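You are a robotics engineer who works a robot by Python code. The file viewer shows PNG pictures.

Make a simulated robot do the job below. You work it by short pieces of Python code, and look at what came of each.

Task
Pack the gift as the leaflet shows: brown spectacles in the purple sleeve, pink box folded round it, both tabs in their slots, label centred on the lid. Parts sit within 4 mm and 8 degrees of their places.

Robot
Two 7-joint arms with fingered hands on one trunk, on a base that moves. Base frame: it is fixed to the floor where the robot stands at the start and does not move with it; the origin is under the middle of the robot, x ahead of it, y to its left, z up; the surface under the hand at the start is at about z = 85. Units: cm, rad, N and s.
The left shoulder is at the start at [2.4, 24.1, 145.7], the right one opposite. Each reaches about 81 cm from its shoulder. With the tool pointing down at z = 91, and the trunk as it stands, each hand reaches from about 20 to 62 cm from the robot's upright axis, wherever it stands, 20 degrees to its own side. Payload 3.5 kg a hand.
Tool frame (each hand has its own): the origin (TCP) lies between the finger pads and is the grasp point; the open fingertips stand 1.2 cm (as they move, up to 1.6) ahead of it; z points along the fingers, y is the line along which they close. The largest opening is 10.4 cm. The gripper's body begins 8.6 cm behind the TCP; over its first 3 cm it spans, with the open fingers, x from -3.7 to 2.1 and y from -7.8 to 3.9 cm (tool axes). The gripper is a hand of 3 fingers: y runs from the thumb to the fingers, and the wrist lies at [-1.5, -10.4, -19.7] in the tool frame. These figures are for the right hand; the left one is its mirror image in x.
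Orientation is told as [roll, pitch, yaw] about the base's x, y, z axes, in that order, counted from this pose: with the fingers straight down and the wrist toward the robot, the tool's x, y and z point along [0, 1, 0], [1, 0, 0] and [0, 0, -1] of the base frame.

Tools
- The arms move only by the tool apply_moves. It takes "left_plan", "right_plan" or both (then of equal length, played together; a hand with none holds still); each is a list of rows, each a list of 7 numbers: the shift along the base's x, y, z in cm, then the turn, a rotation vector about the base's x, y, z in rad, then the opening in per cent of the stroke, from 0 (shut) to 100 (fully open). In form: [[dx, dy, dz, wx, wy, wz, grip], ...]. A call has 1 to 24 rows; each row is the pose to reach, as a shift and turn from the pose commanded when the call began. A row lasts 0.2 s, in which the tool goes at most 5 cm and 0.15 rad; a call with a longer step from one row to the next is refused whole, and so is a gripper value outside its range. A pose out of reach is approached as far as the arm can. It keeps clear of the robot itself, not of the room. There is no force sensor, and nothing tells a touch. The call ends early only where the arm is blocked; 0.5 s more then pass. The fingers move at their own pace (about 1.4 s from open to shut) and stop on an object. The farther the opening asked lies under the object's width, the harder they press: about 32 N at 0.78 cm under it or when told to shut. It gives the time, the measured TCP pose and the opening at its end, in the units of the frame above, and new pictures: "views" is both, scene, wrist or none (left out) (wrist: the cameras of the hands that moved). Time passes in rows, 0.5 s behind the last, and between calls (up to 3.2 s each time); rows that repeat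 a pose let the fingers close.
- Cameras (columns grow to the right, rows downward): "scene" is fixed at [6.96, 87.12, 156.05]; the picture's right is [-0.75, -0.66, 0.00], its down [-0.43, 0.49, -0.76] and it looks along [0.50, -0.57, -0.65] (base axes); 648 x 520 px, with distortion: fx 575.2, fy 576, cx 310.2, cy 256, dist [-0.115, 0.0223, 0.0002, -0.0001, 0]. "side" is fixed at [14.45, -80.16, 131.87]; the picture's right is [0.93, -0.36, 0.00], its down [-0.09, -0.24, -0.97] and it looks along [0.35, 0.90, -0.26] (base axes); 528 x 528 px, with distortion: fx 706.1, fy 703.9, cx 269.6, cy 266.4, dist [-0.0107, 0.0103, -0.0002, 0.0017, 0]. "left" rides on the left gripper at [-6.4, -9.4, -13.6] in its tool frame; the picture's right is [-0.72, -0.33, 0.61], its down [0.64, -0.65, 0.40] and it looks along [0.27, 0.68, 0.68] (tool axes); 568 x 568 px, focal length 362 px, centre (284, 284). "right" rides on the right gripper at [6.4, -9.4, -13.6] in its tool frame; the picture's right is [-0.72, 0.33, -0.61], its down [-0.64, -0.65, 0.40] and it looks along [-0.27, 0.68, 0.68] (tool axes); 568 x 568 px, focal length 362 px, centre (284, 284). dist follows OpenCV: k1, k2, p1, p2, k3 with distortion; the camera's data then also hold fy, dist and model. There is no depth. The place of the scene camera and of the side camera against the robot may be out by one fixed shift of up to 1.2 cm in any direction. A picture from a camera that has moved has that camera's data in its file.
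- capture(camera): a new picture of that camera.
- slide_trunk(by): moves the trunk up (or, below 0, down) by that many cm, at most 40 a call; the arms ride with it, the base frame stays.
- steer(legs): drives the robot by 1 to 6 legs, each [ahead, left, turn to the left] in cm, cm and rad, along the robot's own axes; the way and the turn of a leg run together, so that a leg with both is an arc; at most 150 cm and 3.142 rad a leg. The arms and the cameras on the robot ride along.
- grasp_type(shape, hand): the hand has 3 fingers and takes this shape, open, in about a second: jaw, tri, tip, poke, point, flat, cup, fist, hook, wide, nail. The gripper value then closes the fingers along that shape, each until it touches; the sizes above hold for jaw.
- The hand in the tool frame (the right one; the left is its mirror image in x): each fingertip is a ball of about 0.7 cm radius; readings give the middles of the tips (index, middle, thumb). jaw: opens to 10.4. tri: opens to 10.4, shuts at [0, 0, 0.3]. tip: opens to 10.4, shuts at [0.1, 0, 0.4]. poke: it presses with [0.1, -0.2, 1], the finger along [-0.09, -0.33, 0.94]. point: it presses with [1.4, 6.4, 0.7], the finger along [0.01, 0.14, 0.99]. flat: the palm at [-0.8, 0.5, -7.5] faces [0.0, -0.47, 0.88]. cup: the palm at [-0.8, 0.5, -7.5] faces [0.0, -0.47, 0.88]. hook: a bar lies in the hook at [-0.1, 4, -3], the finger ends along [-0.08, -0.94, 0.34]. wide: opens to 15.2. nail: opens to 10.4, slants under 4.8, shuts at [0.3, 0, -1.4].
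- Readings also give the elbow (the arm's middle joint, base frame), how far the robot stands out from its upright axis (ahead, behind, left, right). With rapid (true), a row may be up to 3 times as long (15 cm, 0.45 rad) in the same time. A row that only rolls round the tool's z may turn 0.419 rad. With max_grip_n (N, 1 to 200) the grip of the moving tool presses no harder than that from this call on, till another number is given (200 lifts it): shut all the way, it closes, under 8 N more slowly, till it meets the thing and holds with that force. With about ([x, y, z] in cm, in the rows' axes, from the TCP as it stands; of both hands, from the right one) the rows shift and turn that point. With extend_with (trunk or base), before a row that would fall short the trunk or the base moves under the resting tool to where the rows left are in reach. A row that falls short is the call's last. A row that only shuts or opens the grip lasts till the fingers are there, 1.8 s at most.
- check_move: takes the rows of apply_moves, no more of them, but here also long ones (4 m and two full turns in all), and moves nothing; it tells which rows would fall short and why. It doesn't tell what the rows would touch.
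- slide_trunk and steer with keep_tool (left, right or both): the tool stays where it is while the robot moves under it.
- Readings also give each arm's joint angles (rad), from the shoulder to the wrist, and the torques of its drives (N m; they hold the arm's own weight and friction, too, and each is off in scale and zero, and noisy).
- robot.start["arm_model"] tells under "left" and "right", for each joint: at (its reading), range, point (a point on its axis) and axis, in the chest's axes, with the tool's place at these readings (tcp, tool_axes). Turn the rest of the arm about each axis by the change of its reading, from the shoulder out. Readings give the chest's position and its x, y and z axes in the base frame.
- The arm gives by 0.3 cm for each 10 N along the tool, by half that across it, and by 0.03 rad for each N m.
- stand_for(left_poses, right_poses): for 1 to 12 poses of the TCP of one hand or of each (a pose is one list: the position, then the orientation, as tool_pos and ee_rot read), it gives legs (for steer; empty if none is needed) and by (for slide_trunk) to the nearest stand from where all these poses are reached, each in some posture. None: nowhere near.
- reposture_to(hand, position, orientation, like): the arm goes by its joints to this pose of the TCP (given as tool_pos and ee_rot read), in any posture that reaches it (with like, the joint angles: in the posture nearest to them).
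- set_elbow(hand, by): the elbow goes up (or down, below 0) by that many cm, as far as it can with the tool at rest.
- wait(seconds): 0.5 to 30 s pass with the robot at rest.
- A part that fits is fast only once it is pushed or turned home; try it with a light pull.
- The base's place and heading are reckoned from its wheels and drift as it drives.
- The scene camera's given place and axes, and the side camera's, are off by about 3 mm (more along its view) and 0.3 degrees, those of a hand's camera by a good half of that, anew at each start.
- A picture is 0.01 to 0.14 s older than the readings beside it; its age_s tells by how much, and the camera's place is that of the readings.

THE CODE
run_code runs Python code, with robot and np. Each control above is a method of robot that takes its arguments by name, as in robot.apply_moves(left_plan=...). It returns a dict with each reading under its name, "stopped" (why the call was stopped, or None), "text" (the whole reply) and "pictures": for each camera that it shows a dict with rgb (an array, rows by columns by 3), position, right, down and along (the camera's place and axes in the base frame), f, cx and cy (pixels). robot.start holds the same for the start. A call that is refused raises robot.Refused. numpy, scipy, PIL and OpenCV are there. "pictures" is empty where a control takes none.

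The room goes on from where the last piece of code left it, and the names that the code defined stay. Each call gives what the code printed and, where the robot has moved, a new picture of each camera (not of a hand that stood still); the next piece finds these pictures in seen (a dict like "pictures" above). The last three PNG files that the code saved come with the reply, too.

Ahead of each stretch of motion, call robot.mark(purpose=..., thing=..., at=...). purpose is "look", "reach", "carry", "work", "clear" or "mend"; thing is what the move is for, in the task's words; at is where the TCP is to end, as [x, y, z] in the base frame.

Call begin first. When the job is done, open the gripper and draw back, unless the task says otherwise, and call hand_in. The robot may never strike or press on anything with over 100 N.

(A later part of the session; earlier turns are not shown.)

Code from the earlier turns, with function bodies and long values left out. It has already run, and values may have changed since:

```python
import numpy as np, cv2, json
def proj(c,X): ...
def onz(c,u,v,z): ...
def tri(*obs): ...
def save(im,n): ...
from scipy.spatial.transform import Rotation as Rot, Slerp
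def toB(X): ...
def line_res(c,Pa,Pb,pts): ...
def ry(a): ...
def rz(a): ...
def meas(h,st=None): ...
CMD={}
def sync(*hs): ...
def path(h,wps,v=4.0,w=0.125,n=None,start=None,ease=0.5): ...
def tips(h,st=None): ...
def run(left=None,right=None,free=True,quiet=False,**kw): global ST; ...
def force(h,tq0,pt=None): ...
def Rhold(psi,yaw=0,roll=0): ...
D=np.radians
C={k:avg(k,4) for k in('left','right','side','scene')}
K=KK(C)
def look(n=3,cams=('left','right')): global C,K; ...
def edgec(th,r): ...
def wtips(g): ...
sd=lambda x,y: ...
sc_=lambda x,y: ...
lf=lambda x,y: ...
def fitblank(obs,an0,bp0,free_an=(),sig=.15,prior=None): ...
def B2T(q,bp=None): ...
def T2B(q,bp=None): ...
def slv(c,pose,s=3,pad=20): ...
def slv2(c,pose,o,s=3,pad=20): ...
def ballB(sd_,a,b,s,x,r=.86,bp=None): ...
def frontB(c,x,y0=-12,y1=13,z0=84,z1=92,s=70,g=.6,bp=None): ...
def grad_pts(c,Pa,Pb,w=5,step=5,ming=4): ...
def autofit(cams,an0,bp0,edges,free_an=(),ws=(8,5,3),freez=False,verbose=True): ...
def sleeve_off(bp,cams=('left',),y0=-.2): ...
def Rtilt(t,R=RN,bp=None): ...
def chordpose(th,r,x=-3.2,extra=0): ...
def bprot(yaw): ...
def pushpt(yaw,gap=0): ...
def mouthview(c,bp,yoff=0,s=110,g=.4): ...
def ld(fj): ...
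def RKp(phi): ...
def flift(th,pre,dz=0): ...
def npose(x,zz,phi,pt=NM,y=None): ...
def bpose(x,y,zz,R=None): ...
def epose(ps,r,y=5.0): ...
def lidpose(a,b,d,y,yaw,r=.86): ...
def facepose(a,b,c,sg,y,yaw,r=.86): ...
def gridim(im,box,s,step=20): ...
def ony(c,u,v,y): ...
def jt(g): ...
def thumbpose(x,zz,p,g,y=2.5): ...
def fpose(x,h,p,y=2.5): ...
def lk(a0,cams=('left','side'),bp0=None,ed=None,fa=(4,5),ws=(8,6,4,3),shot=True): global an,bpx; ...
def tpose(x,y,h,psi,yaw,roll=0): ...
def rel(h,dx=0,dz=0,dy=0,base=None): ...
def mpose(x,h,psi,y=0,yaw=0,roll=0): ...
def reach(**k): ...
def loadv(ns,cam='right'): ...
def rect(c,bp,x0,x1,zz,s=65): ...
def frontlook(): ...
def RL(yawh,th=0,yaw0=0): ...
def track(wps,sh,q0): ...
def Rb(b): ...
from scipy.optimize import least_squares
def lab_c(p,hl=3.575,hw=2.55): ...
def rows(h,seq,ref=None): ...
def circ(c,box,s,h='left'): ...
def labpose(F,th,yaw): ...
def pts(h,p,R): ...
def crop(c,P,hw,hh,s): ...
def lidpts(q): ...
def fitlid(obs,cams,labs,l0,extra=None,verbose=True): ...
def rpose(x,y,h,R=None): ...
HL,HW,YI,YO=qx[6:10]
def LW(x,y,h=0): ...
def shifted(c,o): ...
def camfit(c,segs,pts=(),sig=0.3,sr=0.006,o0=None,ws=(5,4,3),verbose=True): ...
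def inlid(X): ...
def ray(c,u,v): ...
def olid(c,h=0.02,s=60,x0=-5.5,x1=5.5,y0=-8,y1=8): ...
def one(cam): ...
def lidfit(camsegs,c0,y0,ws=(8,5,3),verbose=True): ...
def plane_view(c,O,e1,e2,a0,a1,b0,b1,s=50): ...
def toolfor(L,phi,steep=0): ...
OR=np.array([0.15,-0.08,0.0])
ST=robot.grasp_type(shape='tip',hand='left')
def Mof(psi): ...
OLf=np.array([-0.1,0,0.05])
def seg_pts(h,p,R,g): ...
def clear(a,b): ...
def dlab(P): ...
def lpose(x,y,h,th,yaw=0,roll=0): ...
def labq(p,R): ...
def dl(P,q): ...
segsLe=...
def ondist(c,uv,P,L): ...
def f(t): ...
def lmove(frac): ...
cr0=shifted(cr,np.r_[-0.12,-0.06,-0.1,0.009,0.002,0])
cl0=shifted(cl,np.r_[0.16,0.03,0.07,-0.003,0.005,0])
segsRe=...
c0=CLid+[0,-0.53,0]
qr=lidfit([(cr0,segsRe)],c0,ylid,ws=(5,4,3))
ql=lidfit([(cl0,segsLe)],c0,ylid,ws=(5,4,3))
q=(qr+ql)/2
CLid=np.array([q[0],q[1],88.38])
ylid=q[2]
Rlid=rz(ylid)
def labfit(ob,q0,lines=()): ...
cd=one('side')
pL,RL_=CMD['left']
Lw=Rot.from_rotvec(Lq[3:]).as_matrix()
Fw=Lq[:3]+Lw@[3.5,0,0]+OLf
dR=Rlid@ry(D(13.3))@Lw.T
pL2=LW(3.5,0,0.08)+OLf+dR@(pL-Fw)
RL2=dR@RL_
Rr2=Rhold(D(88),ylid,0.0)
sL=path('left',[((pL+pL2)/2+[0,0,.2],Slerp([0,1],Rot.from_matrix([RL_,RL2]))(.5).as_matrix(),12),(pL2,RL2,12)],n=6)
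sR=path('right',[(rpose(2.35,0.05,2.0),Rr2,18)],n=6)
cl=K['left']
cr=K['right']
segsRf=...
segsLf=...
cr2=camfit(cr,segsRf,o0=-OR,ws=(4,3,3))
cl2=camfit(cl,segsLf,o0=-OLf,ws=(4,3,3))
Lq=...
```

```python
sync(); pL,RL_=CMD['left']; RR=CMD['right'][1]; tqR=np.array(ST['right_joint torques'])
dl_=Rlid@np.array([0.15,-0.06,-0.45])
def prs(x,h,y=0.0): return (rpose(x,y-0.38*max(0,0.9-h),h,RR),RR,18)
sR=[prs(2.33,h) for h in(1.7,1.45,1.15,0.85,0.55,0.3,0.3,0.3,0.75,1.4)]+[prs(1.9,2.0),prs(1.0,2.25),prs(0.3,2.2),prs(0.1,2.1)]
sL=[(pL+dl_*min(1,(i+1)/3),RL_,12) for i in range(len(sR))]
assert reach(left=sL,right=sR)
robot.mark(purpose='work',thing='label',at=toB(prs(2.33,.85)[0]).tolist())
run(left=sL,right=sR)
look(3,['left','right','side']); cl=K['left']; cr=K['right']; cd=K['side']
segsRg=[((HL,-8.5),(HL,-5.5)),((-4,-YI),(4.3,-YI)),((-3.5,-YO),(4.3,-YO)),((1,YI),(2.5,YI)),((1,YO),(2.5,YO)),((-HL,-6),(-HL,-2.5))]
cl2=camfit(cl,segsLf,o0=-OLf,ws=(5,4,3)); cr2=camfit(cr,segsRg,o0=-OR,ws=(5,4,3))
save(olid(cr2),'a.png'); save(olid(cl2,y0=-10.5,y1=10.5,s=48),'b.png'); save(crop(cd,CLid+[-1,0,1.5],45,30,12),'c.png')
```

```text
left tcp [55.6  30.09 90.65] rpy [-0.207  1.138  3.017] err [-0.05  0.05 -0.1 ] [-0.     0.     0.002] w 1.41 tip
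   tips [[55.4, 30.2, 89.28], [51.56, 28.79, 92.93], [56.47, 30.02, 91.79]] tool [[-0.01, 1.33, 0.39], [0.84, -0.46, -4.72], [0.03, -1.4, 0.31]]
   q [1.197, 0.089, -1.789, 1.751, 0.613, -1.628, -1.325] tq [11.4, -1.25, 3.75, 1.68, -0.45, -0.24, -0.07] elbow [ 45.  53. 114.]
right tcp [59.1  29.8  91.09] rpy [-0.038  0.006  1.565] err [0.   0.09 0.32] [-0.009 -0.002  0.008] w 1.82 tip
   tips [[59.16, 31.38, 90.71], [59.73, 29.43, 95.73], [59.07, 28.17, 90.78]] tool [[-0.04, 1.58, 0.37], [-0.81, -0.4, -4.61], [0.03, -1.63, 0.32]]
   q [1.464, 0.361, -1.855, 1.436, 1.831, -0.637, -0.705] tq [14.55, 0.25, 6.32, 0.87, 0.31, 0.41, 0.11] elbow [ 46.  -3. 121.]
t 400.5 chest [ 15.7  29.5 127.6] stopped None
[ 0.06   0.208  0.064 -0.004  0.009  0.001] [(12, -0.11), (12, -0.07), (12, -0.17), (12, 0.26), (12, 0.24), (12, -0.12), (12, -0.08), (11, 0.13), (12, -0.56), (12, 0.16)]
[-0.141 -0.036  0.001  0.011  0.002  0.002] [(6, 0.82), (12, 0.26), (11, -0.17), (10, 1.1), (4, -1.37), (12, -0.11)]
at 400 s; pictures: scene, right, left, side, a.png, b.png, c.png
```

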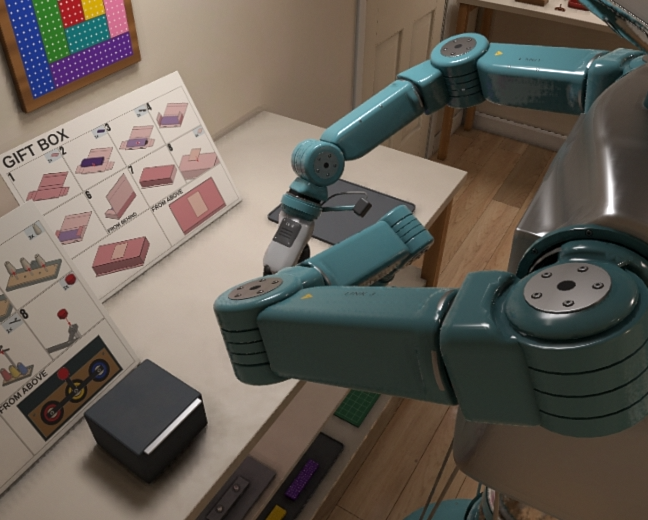

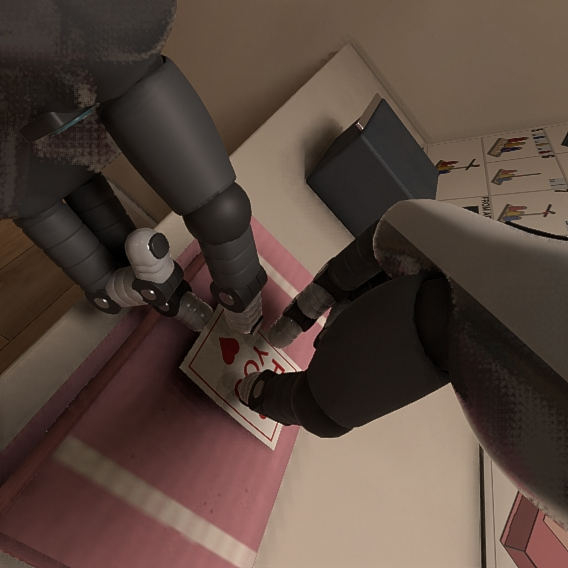

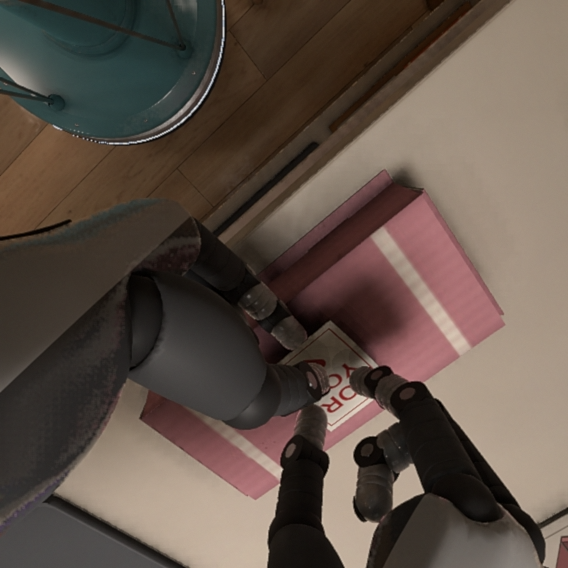

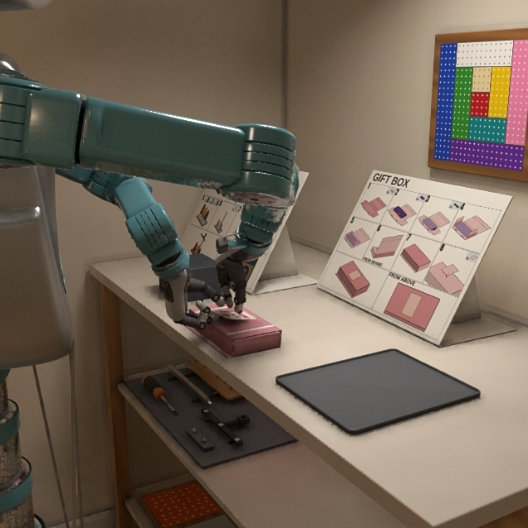

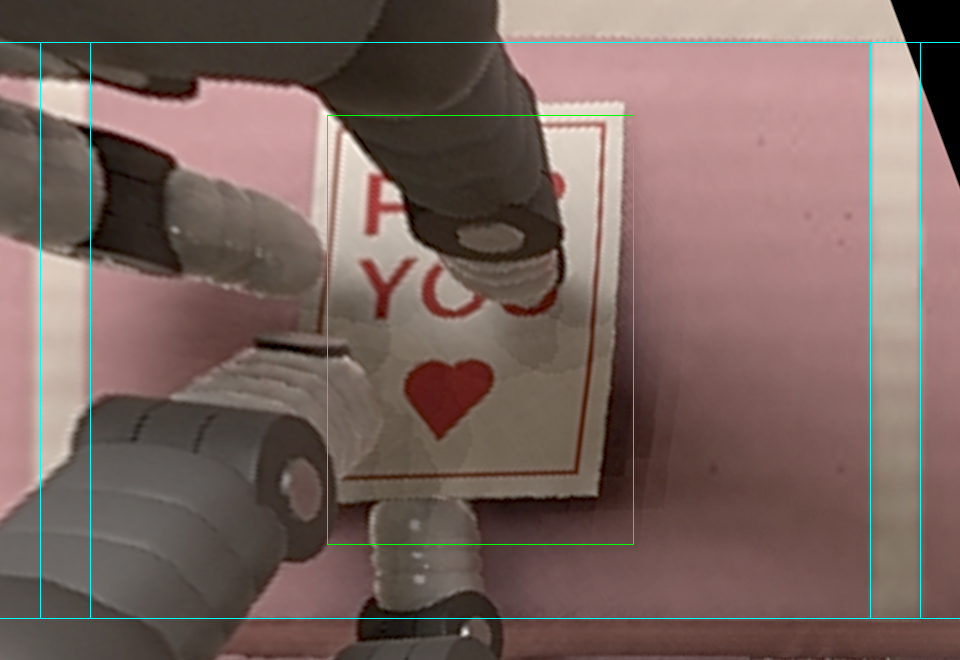

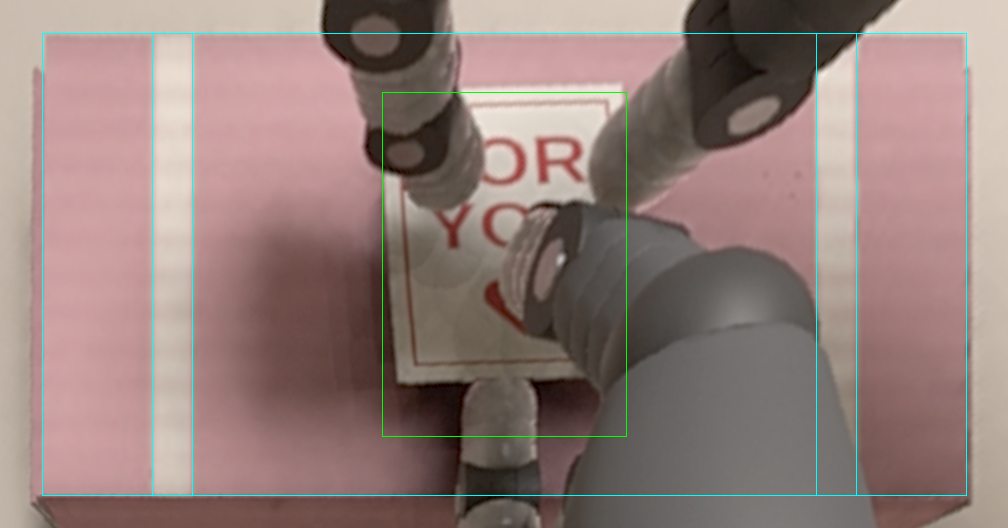

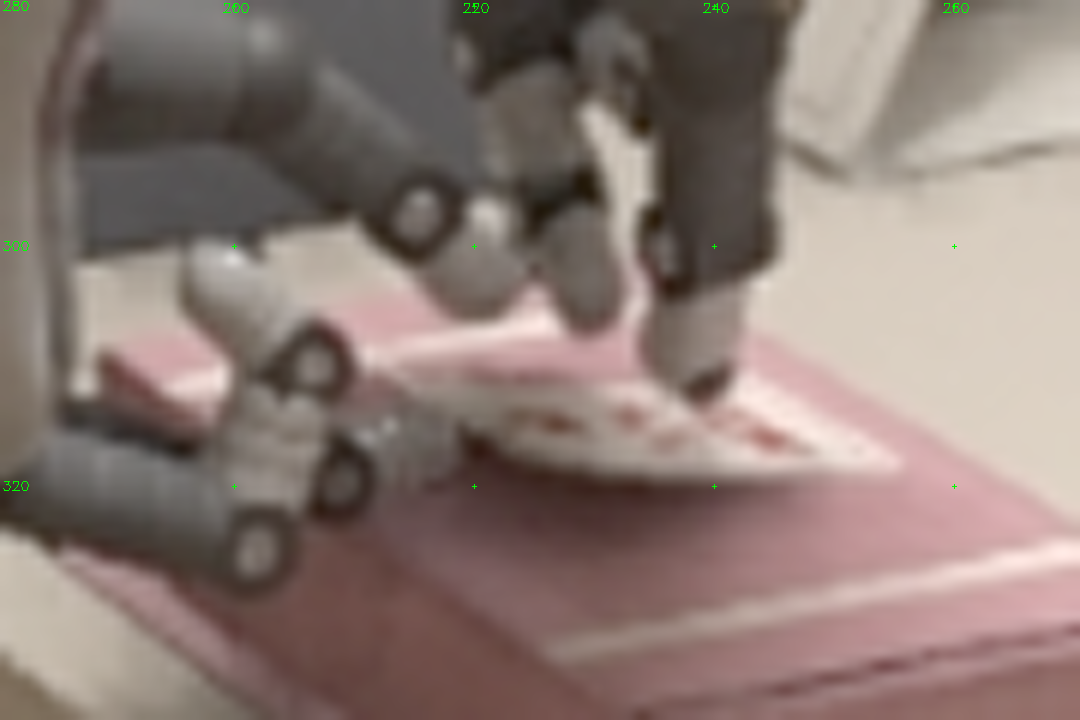

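```python
save(gridim(cr['rgb'],(160,290,330,470),6,10),'a.png'); save(gridim(cl['rgb'],(260,305,410,445),7,10),'b.png')
```

```text
at 400 s; pictures: a.png, b.png
```

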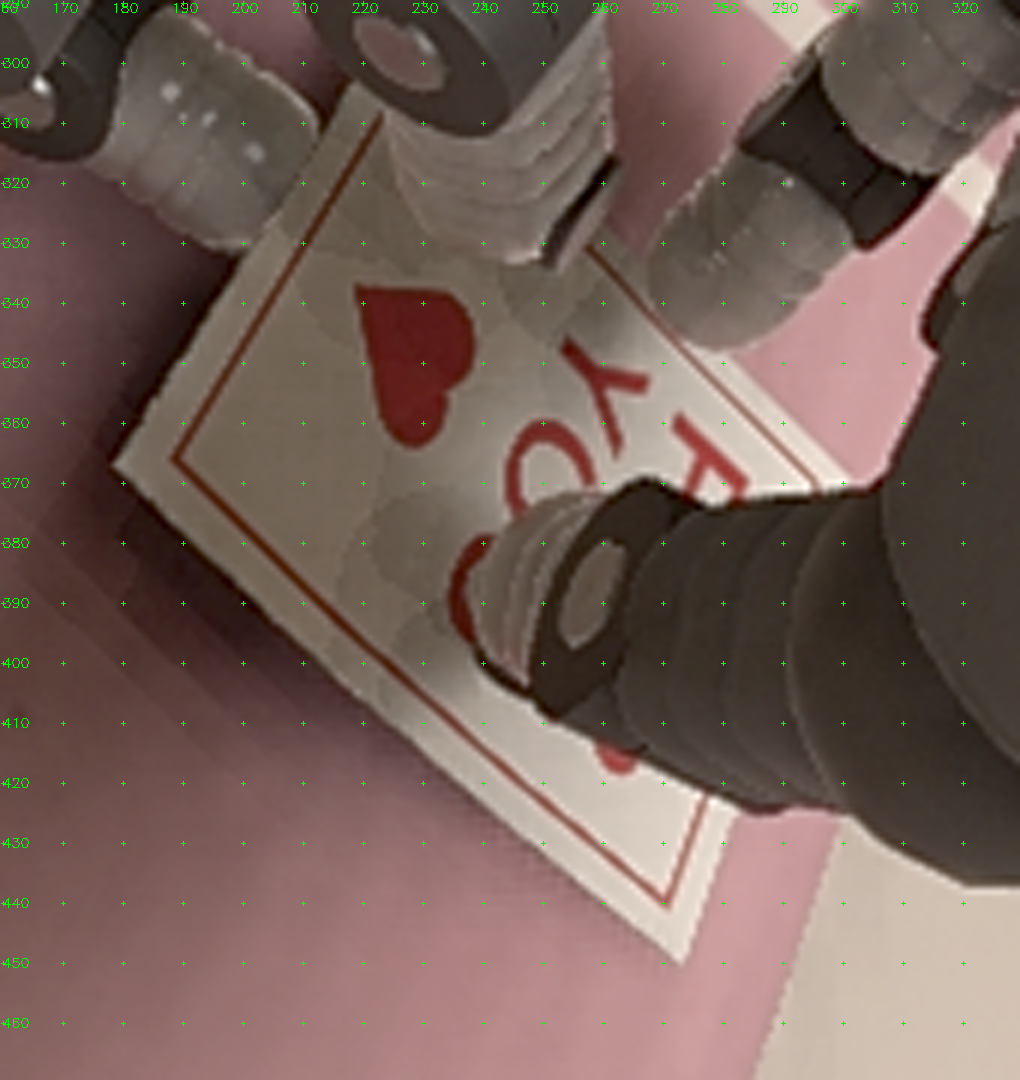

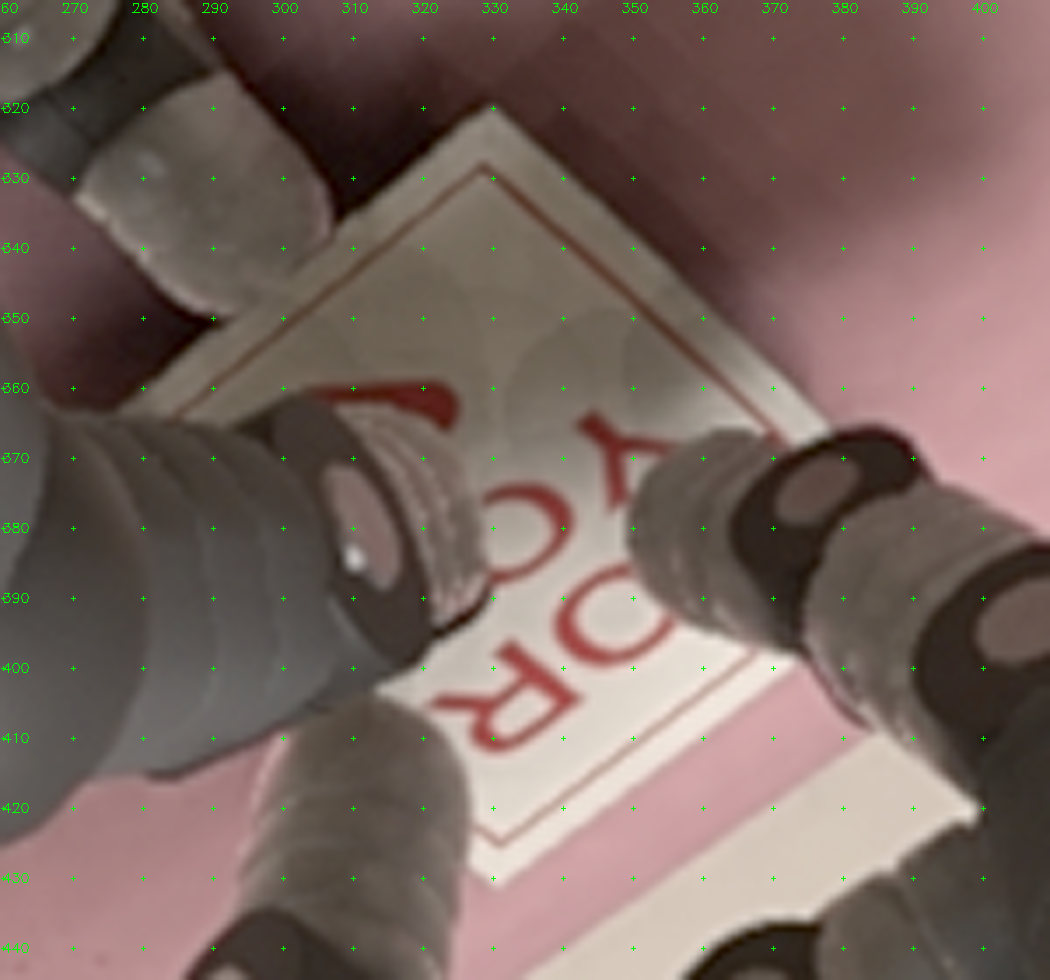

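```python
segsRg=[((HL,-8.5),(HL,-3.5)),((-4,-YI),(4.3,-YI)),((-3.5,-YO),(4.3,-YO)),((-HL,-6),(-HL,-2.5)),((-1,HW),(0.8,HW)),((-0.6,YI),(0.6,YI)),((-0.6,YO),(0.6,YO))]
cr2=camfit(cr,segsRg,o0=-OR,ws=(5,4,3))
for k,a,b in(('fr',(273.3,450.5),(330.7,431.5)),('fr in',(270.7,441),(331,425.5)),('Y',(253.5,346),(343,364))):
    t=tri((cr2,*a),(cl2,*b)); print(k,inlid(t[0]).round(2),t[1])
def f(t):
    o,d=ray(cl2,329.8,318.8); A=o+d*t[0]; o,d=ray(cr2,177.7,367); B=o+d*t[1]
    return np.r_[line_res(cr2,A,B,np.array([[200,331.],[218,303.7]])),line_res(cl2,A,B,np.array([[277,362.],[307,336.5]])),(np.linalg.norm(A-B)-5)*10],A,B
s=least_squares(lambda t:f(t)[0],[17.,17.]); r_,A,B=f(s.x); print(r_.round(1),inlid(A).round(2),inlid(B).round(2))
print(inlid(onz(cl2,372.5,400.5,88.43)).round(2),inlid(onz(cl2,330.7,431.5,88.43)).round(2))
print([inlid(t-OLf).round(2) for t in tips('left')],[inlid(t-OR).round(2) for t in tips('right')])
```

```text
[-0.088  0.063 -0.018  0.005  0.005  0.002] [(8, 0.3), (12, 0.3), (11, -0.2), (12, -0.08), (10, 0.04), (12, 0.01), (12, 0.1)]
fr [ 3.75 -2.44  0.04] [0.01, 0.01]
fr in [ 3.38 -2.13  0.05] [0.0, 0.0]
Y [-0.13  1.2   0.66] [0.0, 0.0]
[ 0.4 -0.2 -0.5  0.5  0.2] [-3.23  2.45  1.34] [-3.1  -2.58  1.28]
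[3.67 0.84 0.05] [ 3.75 -2.43  0.05]
[array([-3.32,  0.41,  0.85]), array([-7.14, -1.05,  4.5 ]), array([-2.25,  0.24,  3.36])] [array([0.17, 1.71, 2.33]), array([ 0.76, -0.24,  7.35]), array([ 0.12, -1.5 ,  2.4 ])]
at 400 s; pictures: none, as the robot has not moved
```

```python
sync(); pL,RL_=CMD['left']; RR=Rr2; tqR=np.array(ST['right_joint torques']); tqL=np.array(ST['left_joint torques'])
tm=np.array(ST['right_fingertips'])[[0,2]].mean(0)
sR=[prs(0.15,h,0.0) for h in(2.0,1.6,1.25,0.9,0.55,0.2,-0.1,-0.35)]
sL=[(pL+Rlid@np.array([0.1,0,0])*min(1,i/3),RL_,12) for i in range(len(sR))]
robot.mark(purpose='work',thing='label',at=toB(prs(0.15,.85)[0]).tolist())
run(left=sL,right=sR,free=False)
print('R',force('right',tqR,meas('right')[0]),'L',force('left',tqL))
print([inlid(t-OLf).round(2) for t in tips('left')],[inlid(t-OR).round(2) for t in tips('right')])
look(3,['left','right','side']); cl=K['left']; cr=K['right']; cd=K['side']
cl2=camfit(cl,segsLf,o0=-OLf,ws=(5,4,3)); cr2=camfit(cr,segsRg,o0=-OR,ws=(5,4,3))
save(olid(cr2),'a.png'); save(olid(cl2,y0=-10.5,y1=10.5,s=48),'b.png'); save(crop(cd,CLid+[-1,0,0.5],55,38,10),'c.png')
```

```text
left tcp [55.9  30.02 90.71] rpy [-0.207  1.14   3.015] err [ 0.2  -0.06  0.06] [-0.    -0.002 -0.002] w 1.33 tip
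   tips [[55.71, 30.14, 89.34], [51.86, 28.73, 92.98], [56.77, 29.95, 91.85]] tool [[-0.01, 1.33, 0.39], [0.84, -0.46, -4.72], [0.03, -1.4, 0.31]]
   q [1.197, 0.091, -1.789, 1.742, 0.613, -1.62, -1.33] tq [12.04, -0.95, 3.72, 1.98, -0.5, -0.34, -0.06] elbow [ 45.  54. 114.]
right tcp [59.15 29.59 89.61] rpy [-0.036 -0.011  1.553] err [0.05 0.37 1.24] [ 0.011 -0.001 -0.006] w 1.59 tip
   tips [[59.16, 31.29, 89.2], [59.83, 29.25, 94.38], [59.15, 27.97, 89.29]] tool [[0.03, 1.69, 0.43], [-0.86, -0.28, -4.75], [-0.02, -1.63, 0.3]]
   q [1.415, 0.367, -1.838, 1.403, 1.831, -0.623, -0.747] tq [5.48, 1.34, -2.79, -1.52, -1.27, -1.0, -0.28] elbow [ 46.  -3. 120.]
t 403.2 chest [ 15.5  29.6 127.6] stopped None
R [  2.8   1.1 -25.4] L [-0.1  0.5  1.1]
[array([-3.02,  0.35,  0.91]), array([-6.84, -1.1 ,  4.55]), array([-1.95,  0.17,  3.42])] [array([0.18, 1.62, 0.82]), array([ 0.87, -0.41,  6.  ]), array([ 0.2 , -1.7 ,  0.91])]
[-0.038  0.196  0.135 -0.011  0.003  0.003] [(12, 0.07), (12, -0.17), (12, -0.18), (12, 0.23), (12, 0.58), (12, -0.25), (8, -0.68), (4, 0.62), (8, 0.08), (10, -0.39), (2, -0.13)]
[-0.085 -0.022 -0.091  0.007  0.004  0.003] [(8, 0.26), (12, 0.24), (11, 0.01), (12, -0.02), (11, 0.19), (12, -0.1), (11, 0.04)]
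at 403 s; pictures: scene, right, side, a.png, b.png, c.png
```

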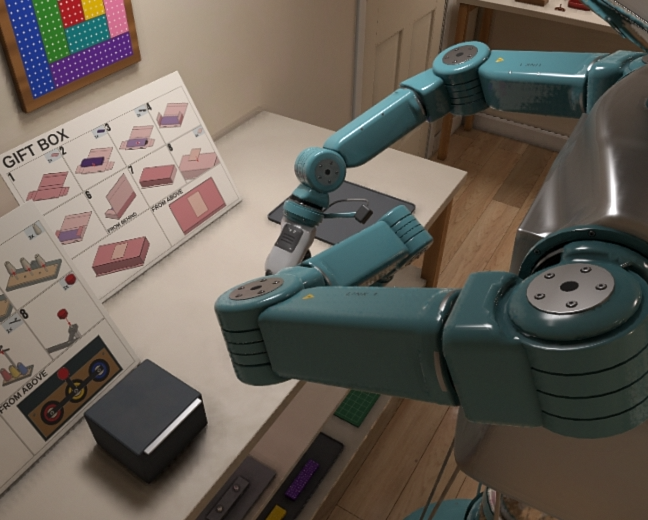

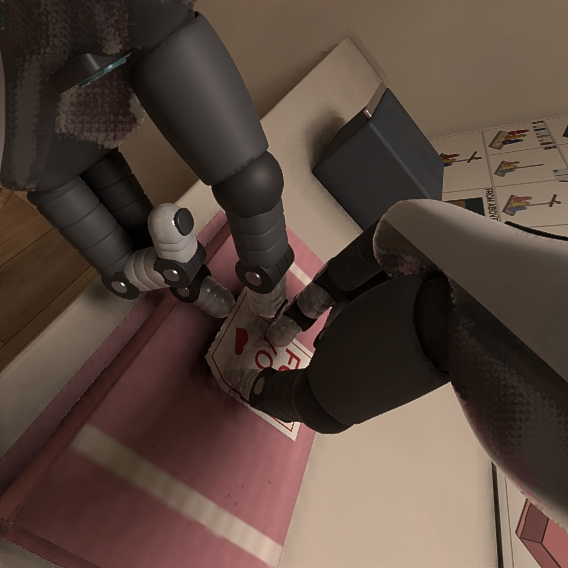

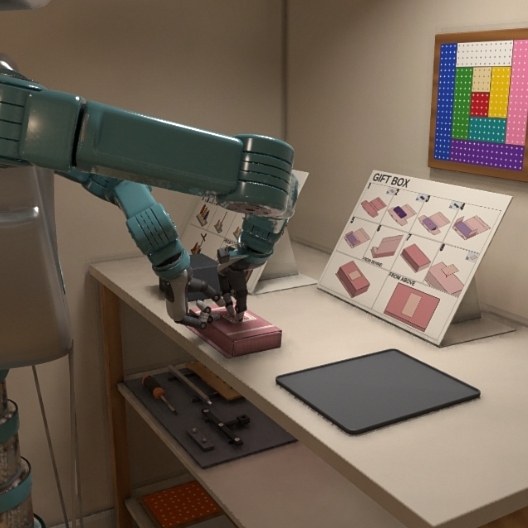

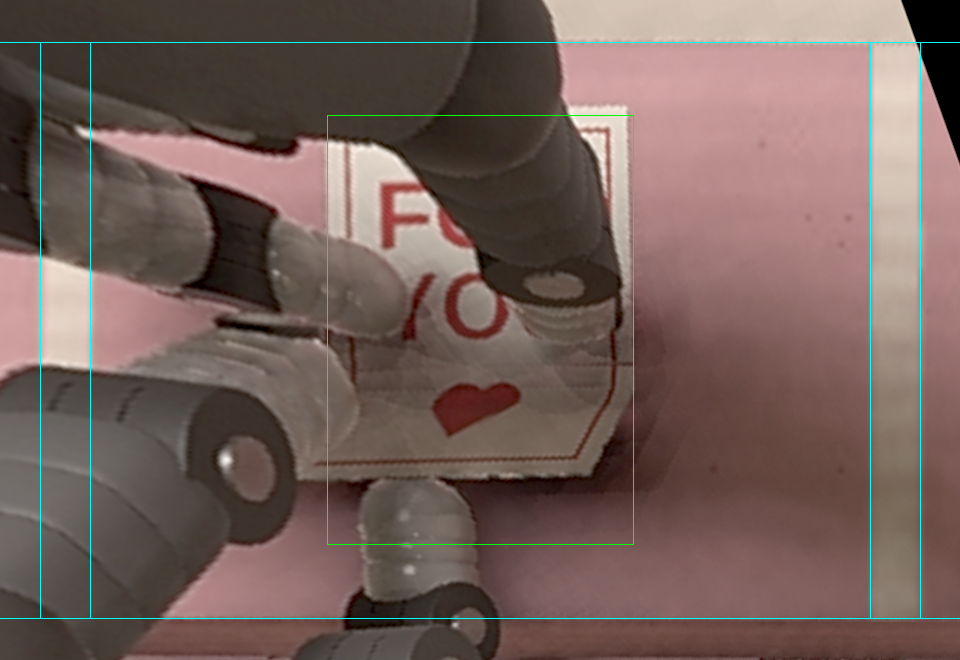

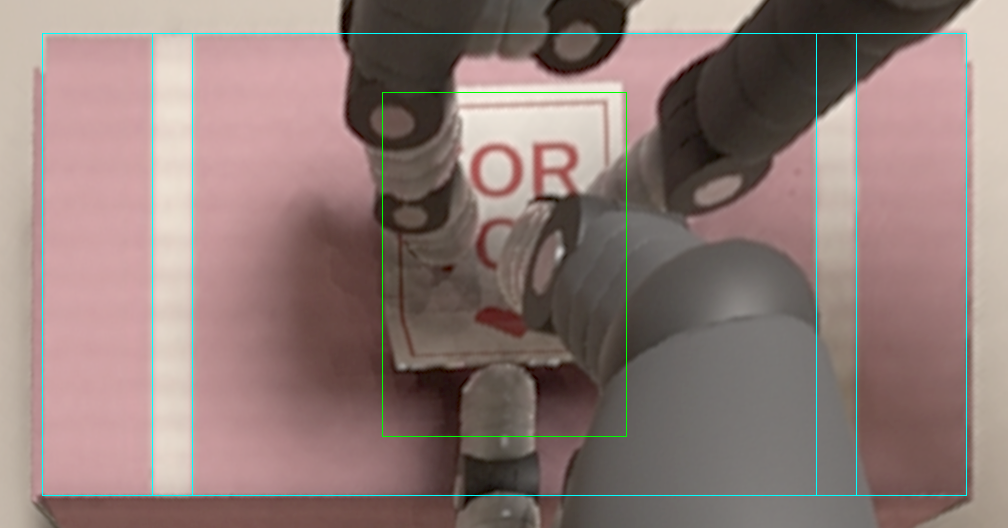

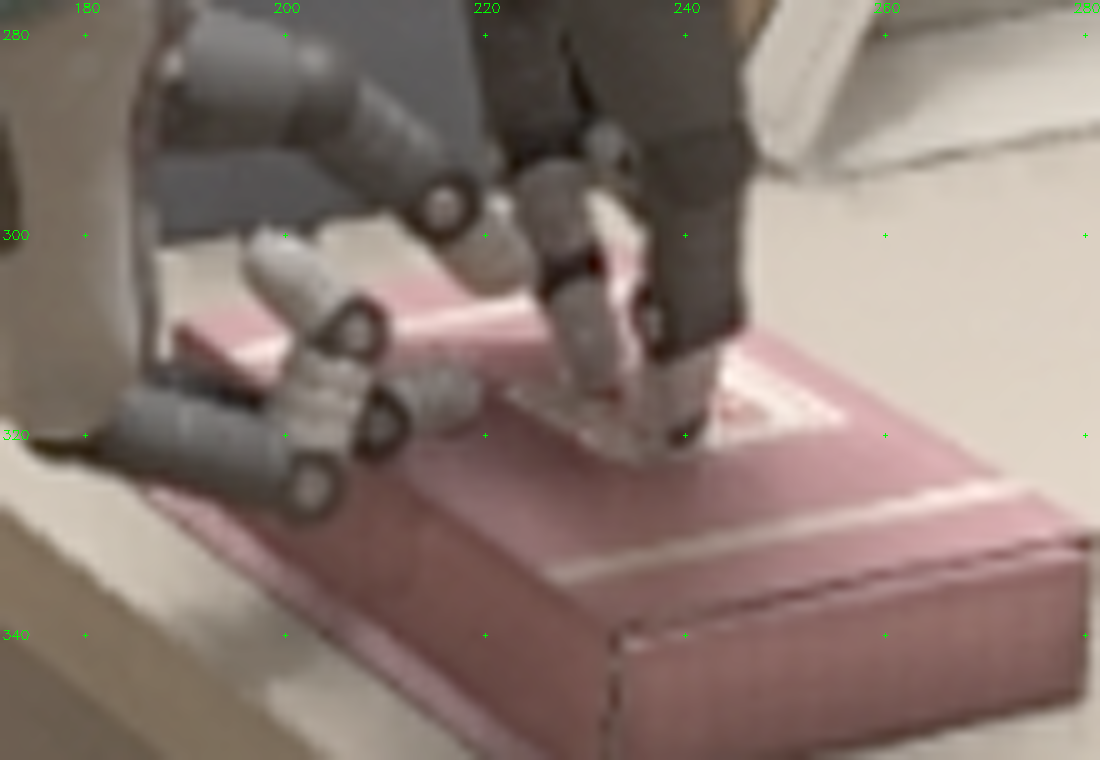

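```python
pL,RL_=CMD['left']
sL=[(pL+Rlid@np.array(d),RL_,12) for d in([-4.7,0,0.7],[-6.6,0.3,2.0],[-7.0,0.5,2.6])]
assert reach(left=sL)
robot.mark(purpose='clear',thing='label',at=toB(sL[-1][0]).tolist())
run(left=sL,free=['left'])
print('R',force('right',tqR,meas('right')[0]))
cl=one('left'); cr=one('right'); cd=one('side')
cr2=camfit(cr,segsRg,o0=-OR,ws=(5,4,3))
save(olid(cr2),'a.png'); save(gridim(cl['rgb'],(200,260,540,540),3.2,20),'b.png'); save(crop(cd,CLid+[-1,0,0.5],55,38,10),'c.png')
```

```text
left tcp [48.59 30.68 93.21] rpy [-0.206  1.14   3.017] err [-0.12  0.01 -0.04] [-0.001 -0.002 -0.001] w 1.33 tip
   tips [[48.39, 30.8, 91.84], [44.55, 29.39, 95.49], [49.45, 30.61, 94.35]] tool [[-0.01, 1.33, 0.39], [0.84, -0.46, -4.72], [0.03, -1.4, 0.31]]
   q [1.18, 0.077, -1.813, 1.995, 0.618, -1.827, -1.155] tq [10.95, -0.95, 3.64, 2.32, -0.41, -0.47, -0.06] elbow [ 44.  53. 113.]
t 404.3 chest [ 15.5  29.6 127.8] stopped None
R [  2.2  -0.  -24.9]
[-0.149  0.035  0.054  0.005  0.003  0.004] [(8, 0.17), (12, 0.37), (11, -0.19), (12, -0.03), (11, 0.06), (12, -0.04), (12, 0.01)]
at 404 s; pictures: scene, right, left, side, a.png, b.png, c.png
```

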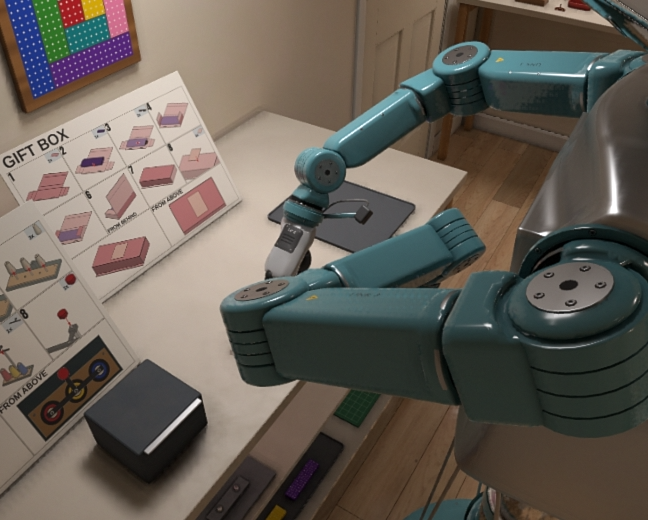

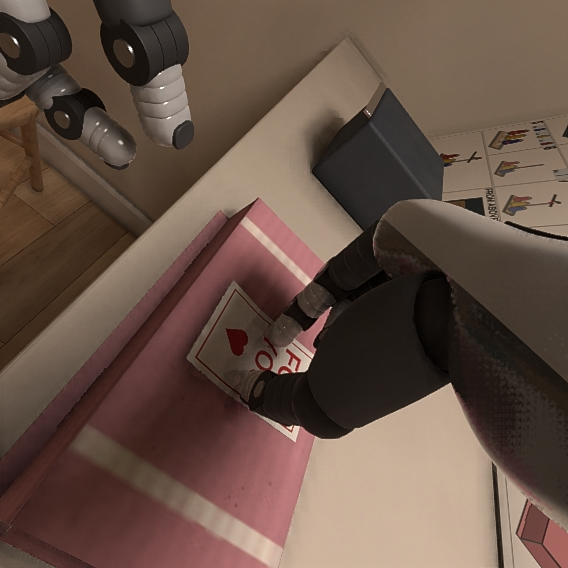

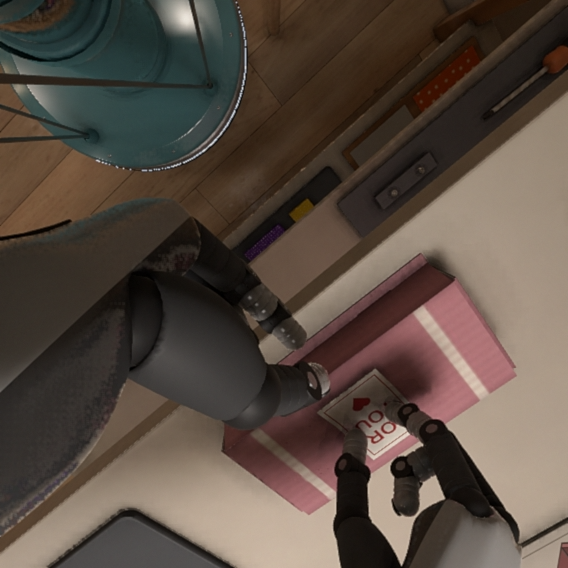

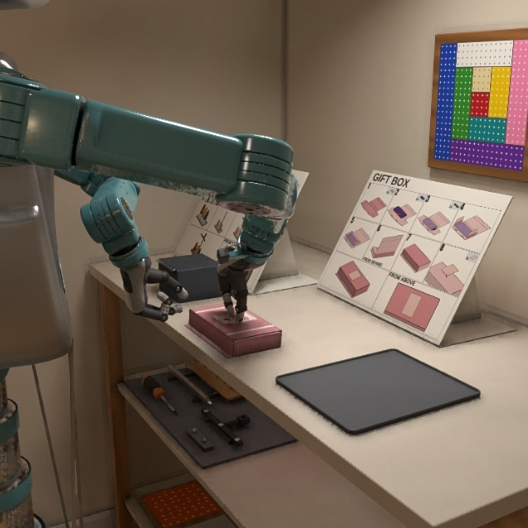

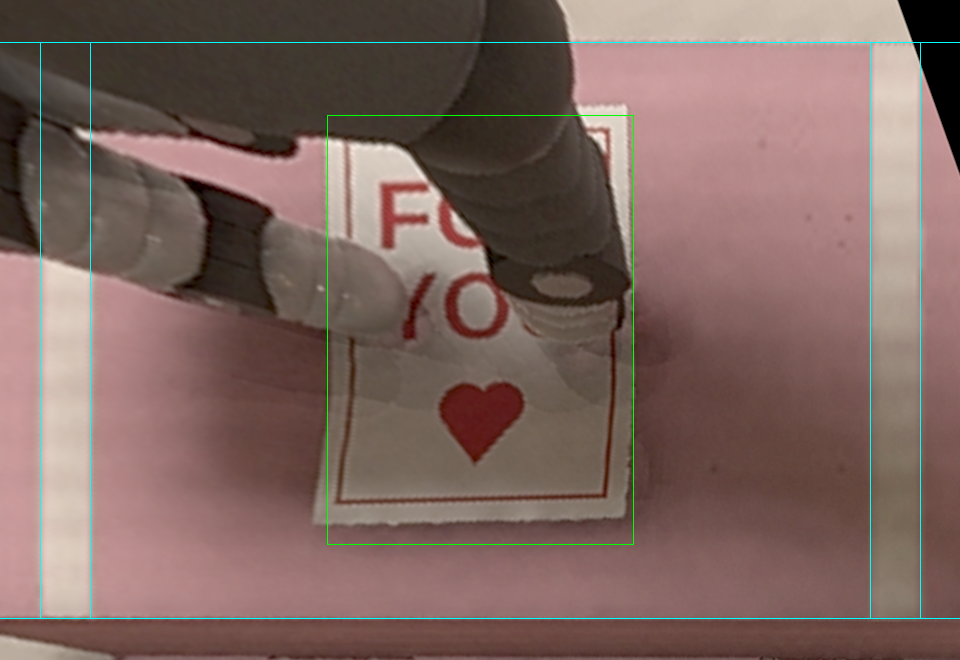

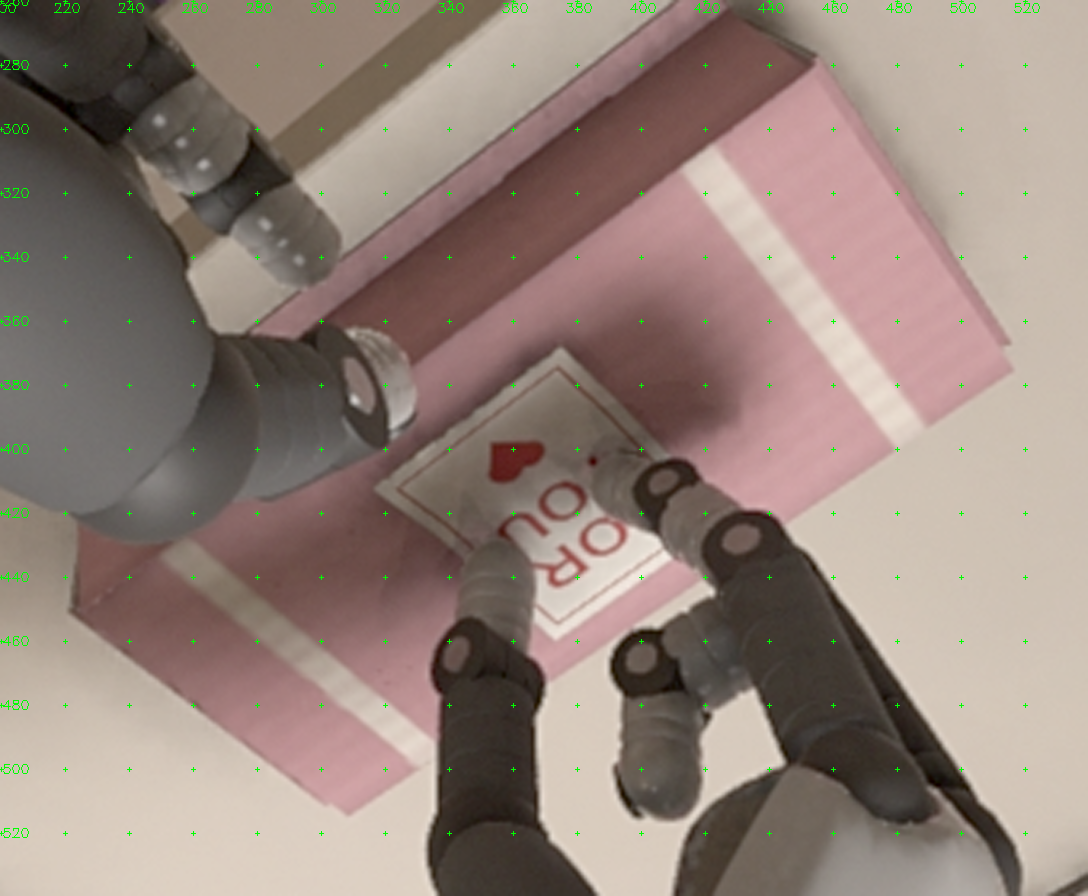

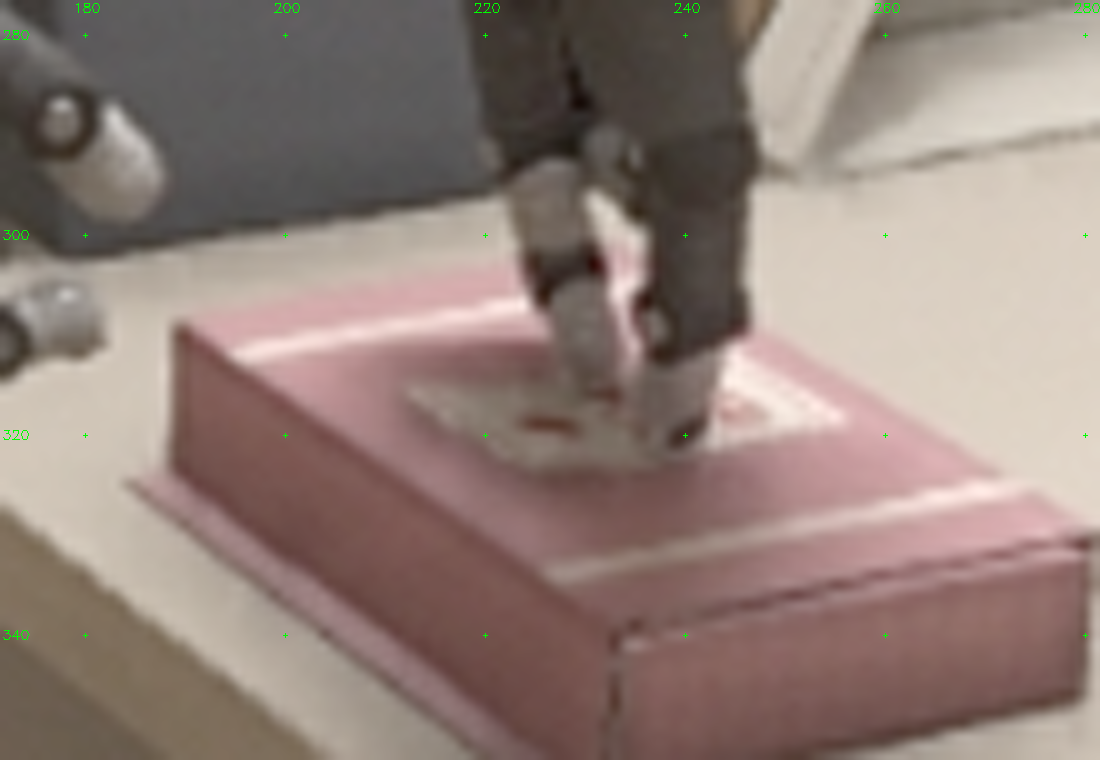

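```python
RR=Rr2
def prs(x,h,y=0.0,g=18): return (rpose(x,y-0.38*max(0,0.9-h),h,RR),RR,g)
sR=[prs(0.15,h) for h in(0.05,0.5,1.0,1.7)]+[prs(-0.7,2.15),prs(-1.7,2.1),prs(-2.2,1.6)]+[prs(-2.25,h) for h in(1.1,0.65,0.3,0.1,0.1,0.1,0.5,1.0,1.7)]+[prs(-2.25,2.3,0,10)]
assert reach(right=sR)
print([clear((*CMD['left'],12),w)[0] for w in sR])
robot.mark(purpose='work',thing='label',at=toB(prs(-2.25,.85)[0]).tolist())
run(right=sR)
look(3,['left','right','side']); cl=K['left']; cr=K['right']; cd=K['side']
segsLg=[((-HL,0),(-HL,6)),((-HL,7.6),(-HL,9.4)),((-4.3,YI),(4.3,YI)),((-4.3,YO),(4.3,YO)),((HL,3.7),(HL,6)),((HL,7.6),(HL,9.3)),((HL,-9.3),(HL,-7.6)),((-3,-YI),(3,-YI)),((-3,-YO),(3,-YO))]
cl2=camfit(cl,segsLg,o0=-OLf,ws=(5,4,3))
save(olid(cl2,y0=-10.5,y1=10.5,s=48),'b.png'); save(crop(cd,CLid+[-1,0,0.5],55,38,10),'c.png')
```

```text
[7.1, 7.3, 7.6, 7.9, 7.4, 6.5, 5.8, 5.5, 5.3, 5.2, 5.1, 5.1, 5.1, 5.3, 5.5, 5.8, 6.0]
right tcp [56.82 29.62 90.89] rpy [-0.033 -0.003  1.557] err [ 0.12 -0.1  -0.13] [ 0.003  0.002 -0.002] w 1.44 tip
   tips [[56.77, 30.82, 90.59], [57.56, 29.3, 95.73], [56.81, 28.25, 90.67]] tool [[0.08, 1.2, 0.3], [-0.9, -0.3, -4.81], [0.0, -1.37, 0.22]]
   q [1.475, 0.4, -1.894, 1.552, 1.742, -0.579, -0.585] tq [14.03, 0.27, 6.12, 1.05, 0.25, 0.43, 0.1] elbow [ 46.  -4. 122.]
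t 408.2 chest [ 15.6  29.6 127.7] stopped None
[ 0.009  0.117  0.155 -0.005  0.01   0.003] [(3, 0.04), (12, -0.17), (12, -0.13), (12, 0.17), (12, 0.23), (12, 0.01), (8, -0.22), (11, 0.19), (12, -0.18)]
at 408 s; pictures: scene, right, side, b.png, c.png
```

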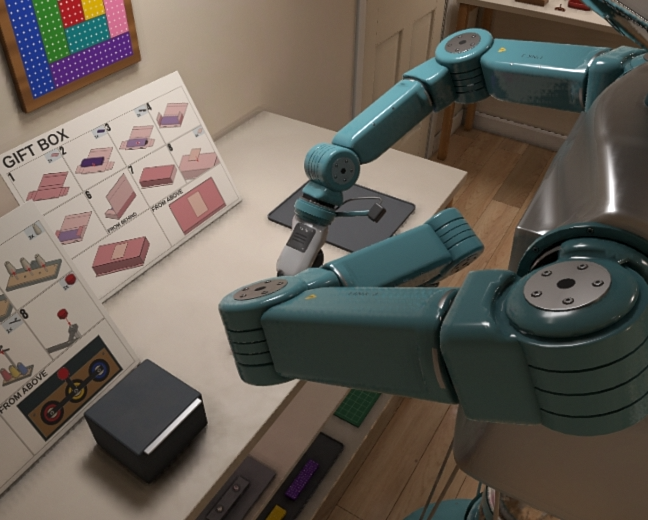

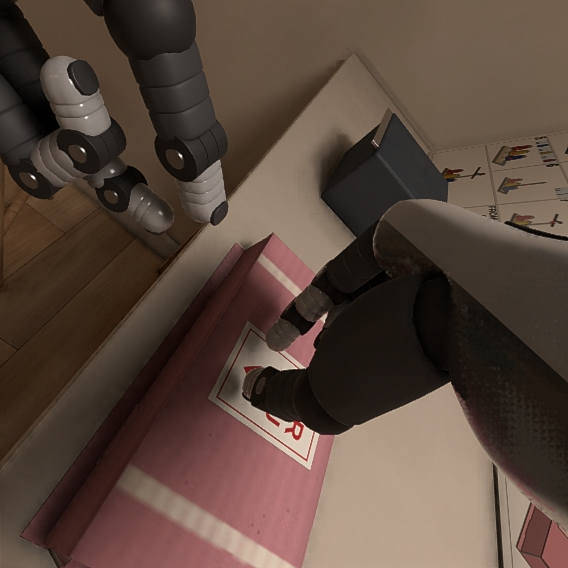

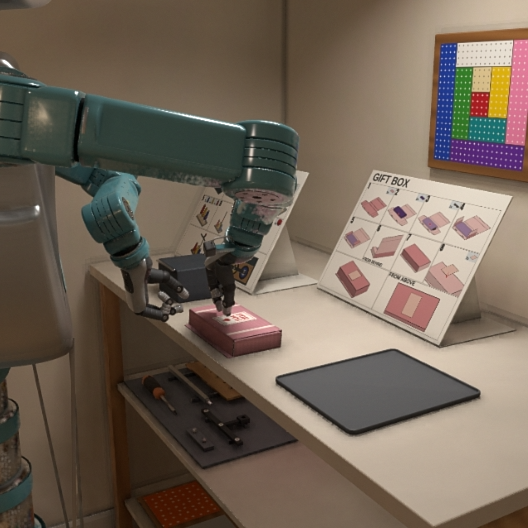

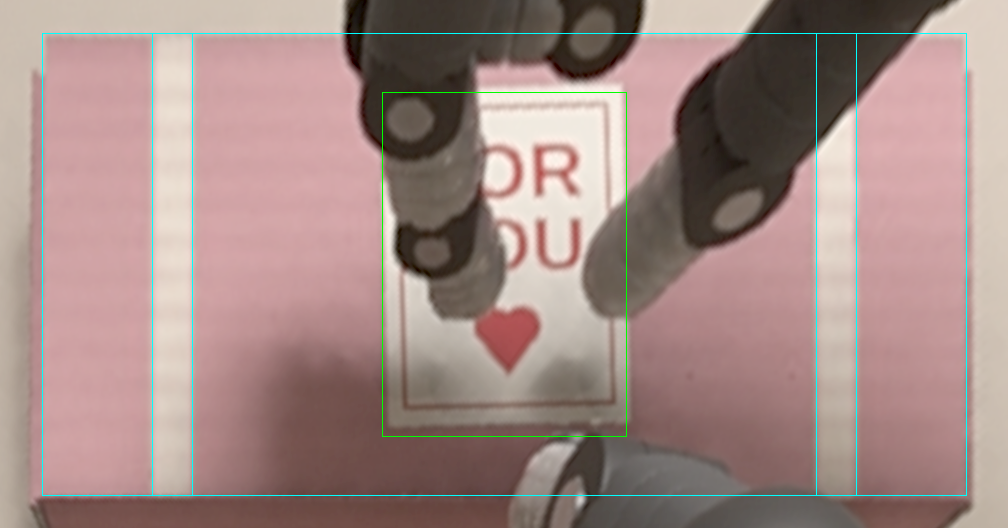

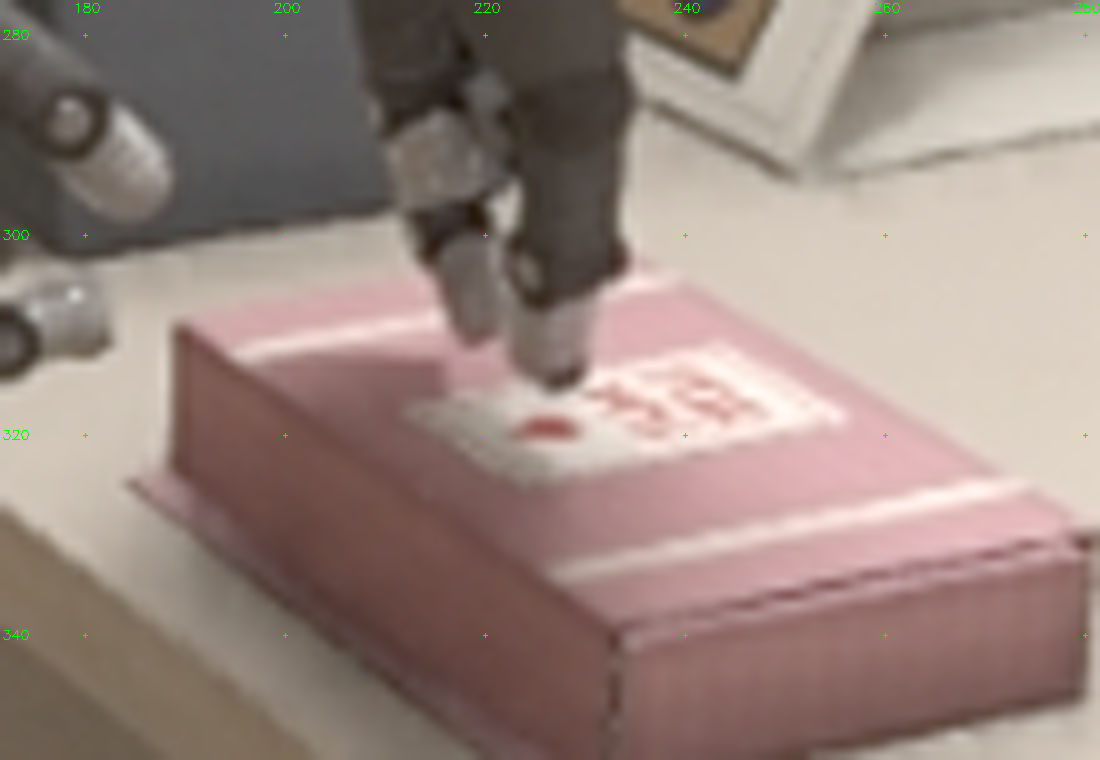

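```python
look(3,('left','right','scene','side'))
from PIL import Image
Image.fromarray(np.hstack([C['left']['rgb'],C['right']['rgb']]).astype(np.uint8)).save('a.png')
print(RR,tm,OR)
```

```text
[[-0.999  0.012  0.035]
 [ 0.012  1.    -0.   ]
 [-0.035  0.    -0.999]] [-0.005 -0.025  0.345] [ 0.15 -0.08  0.  ]
at 408 s; pictures: a.png
```

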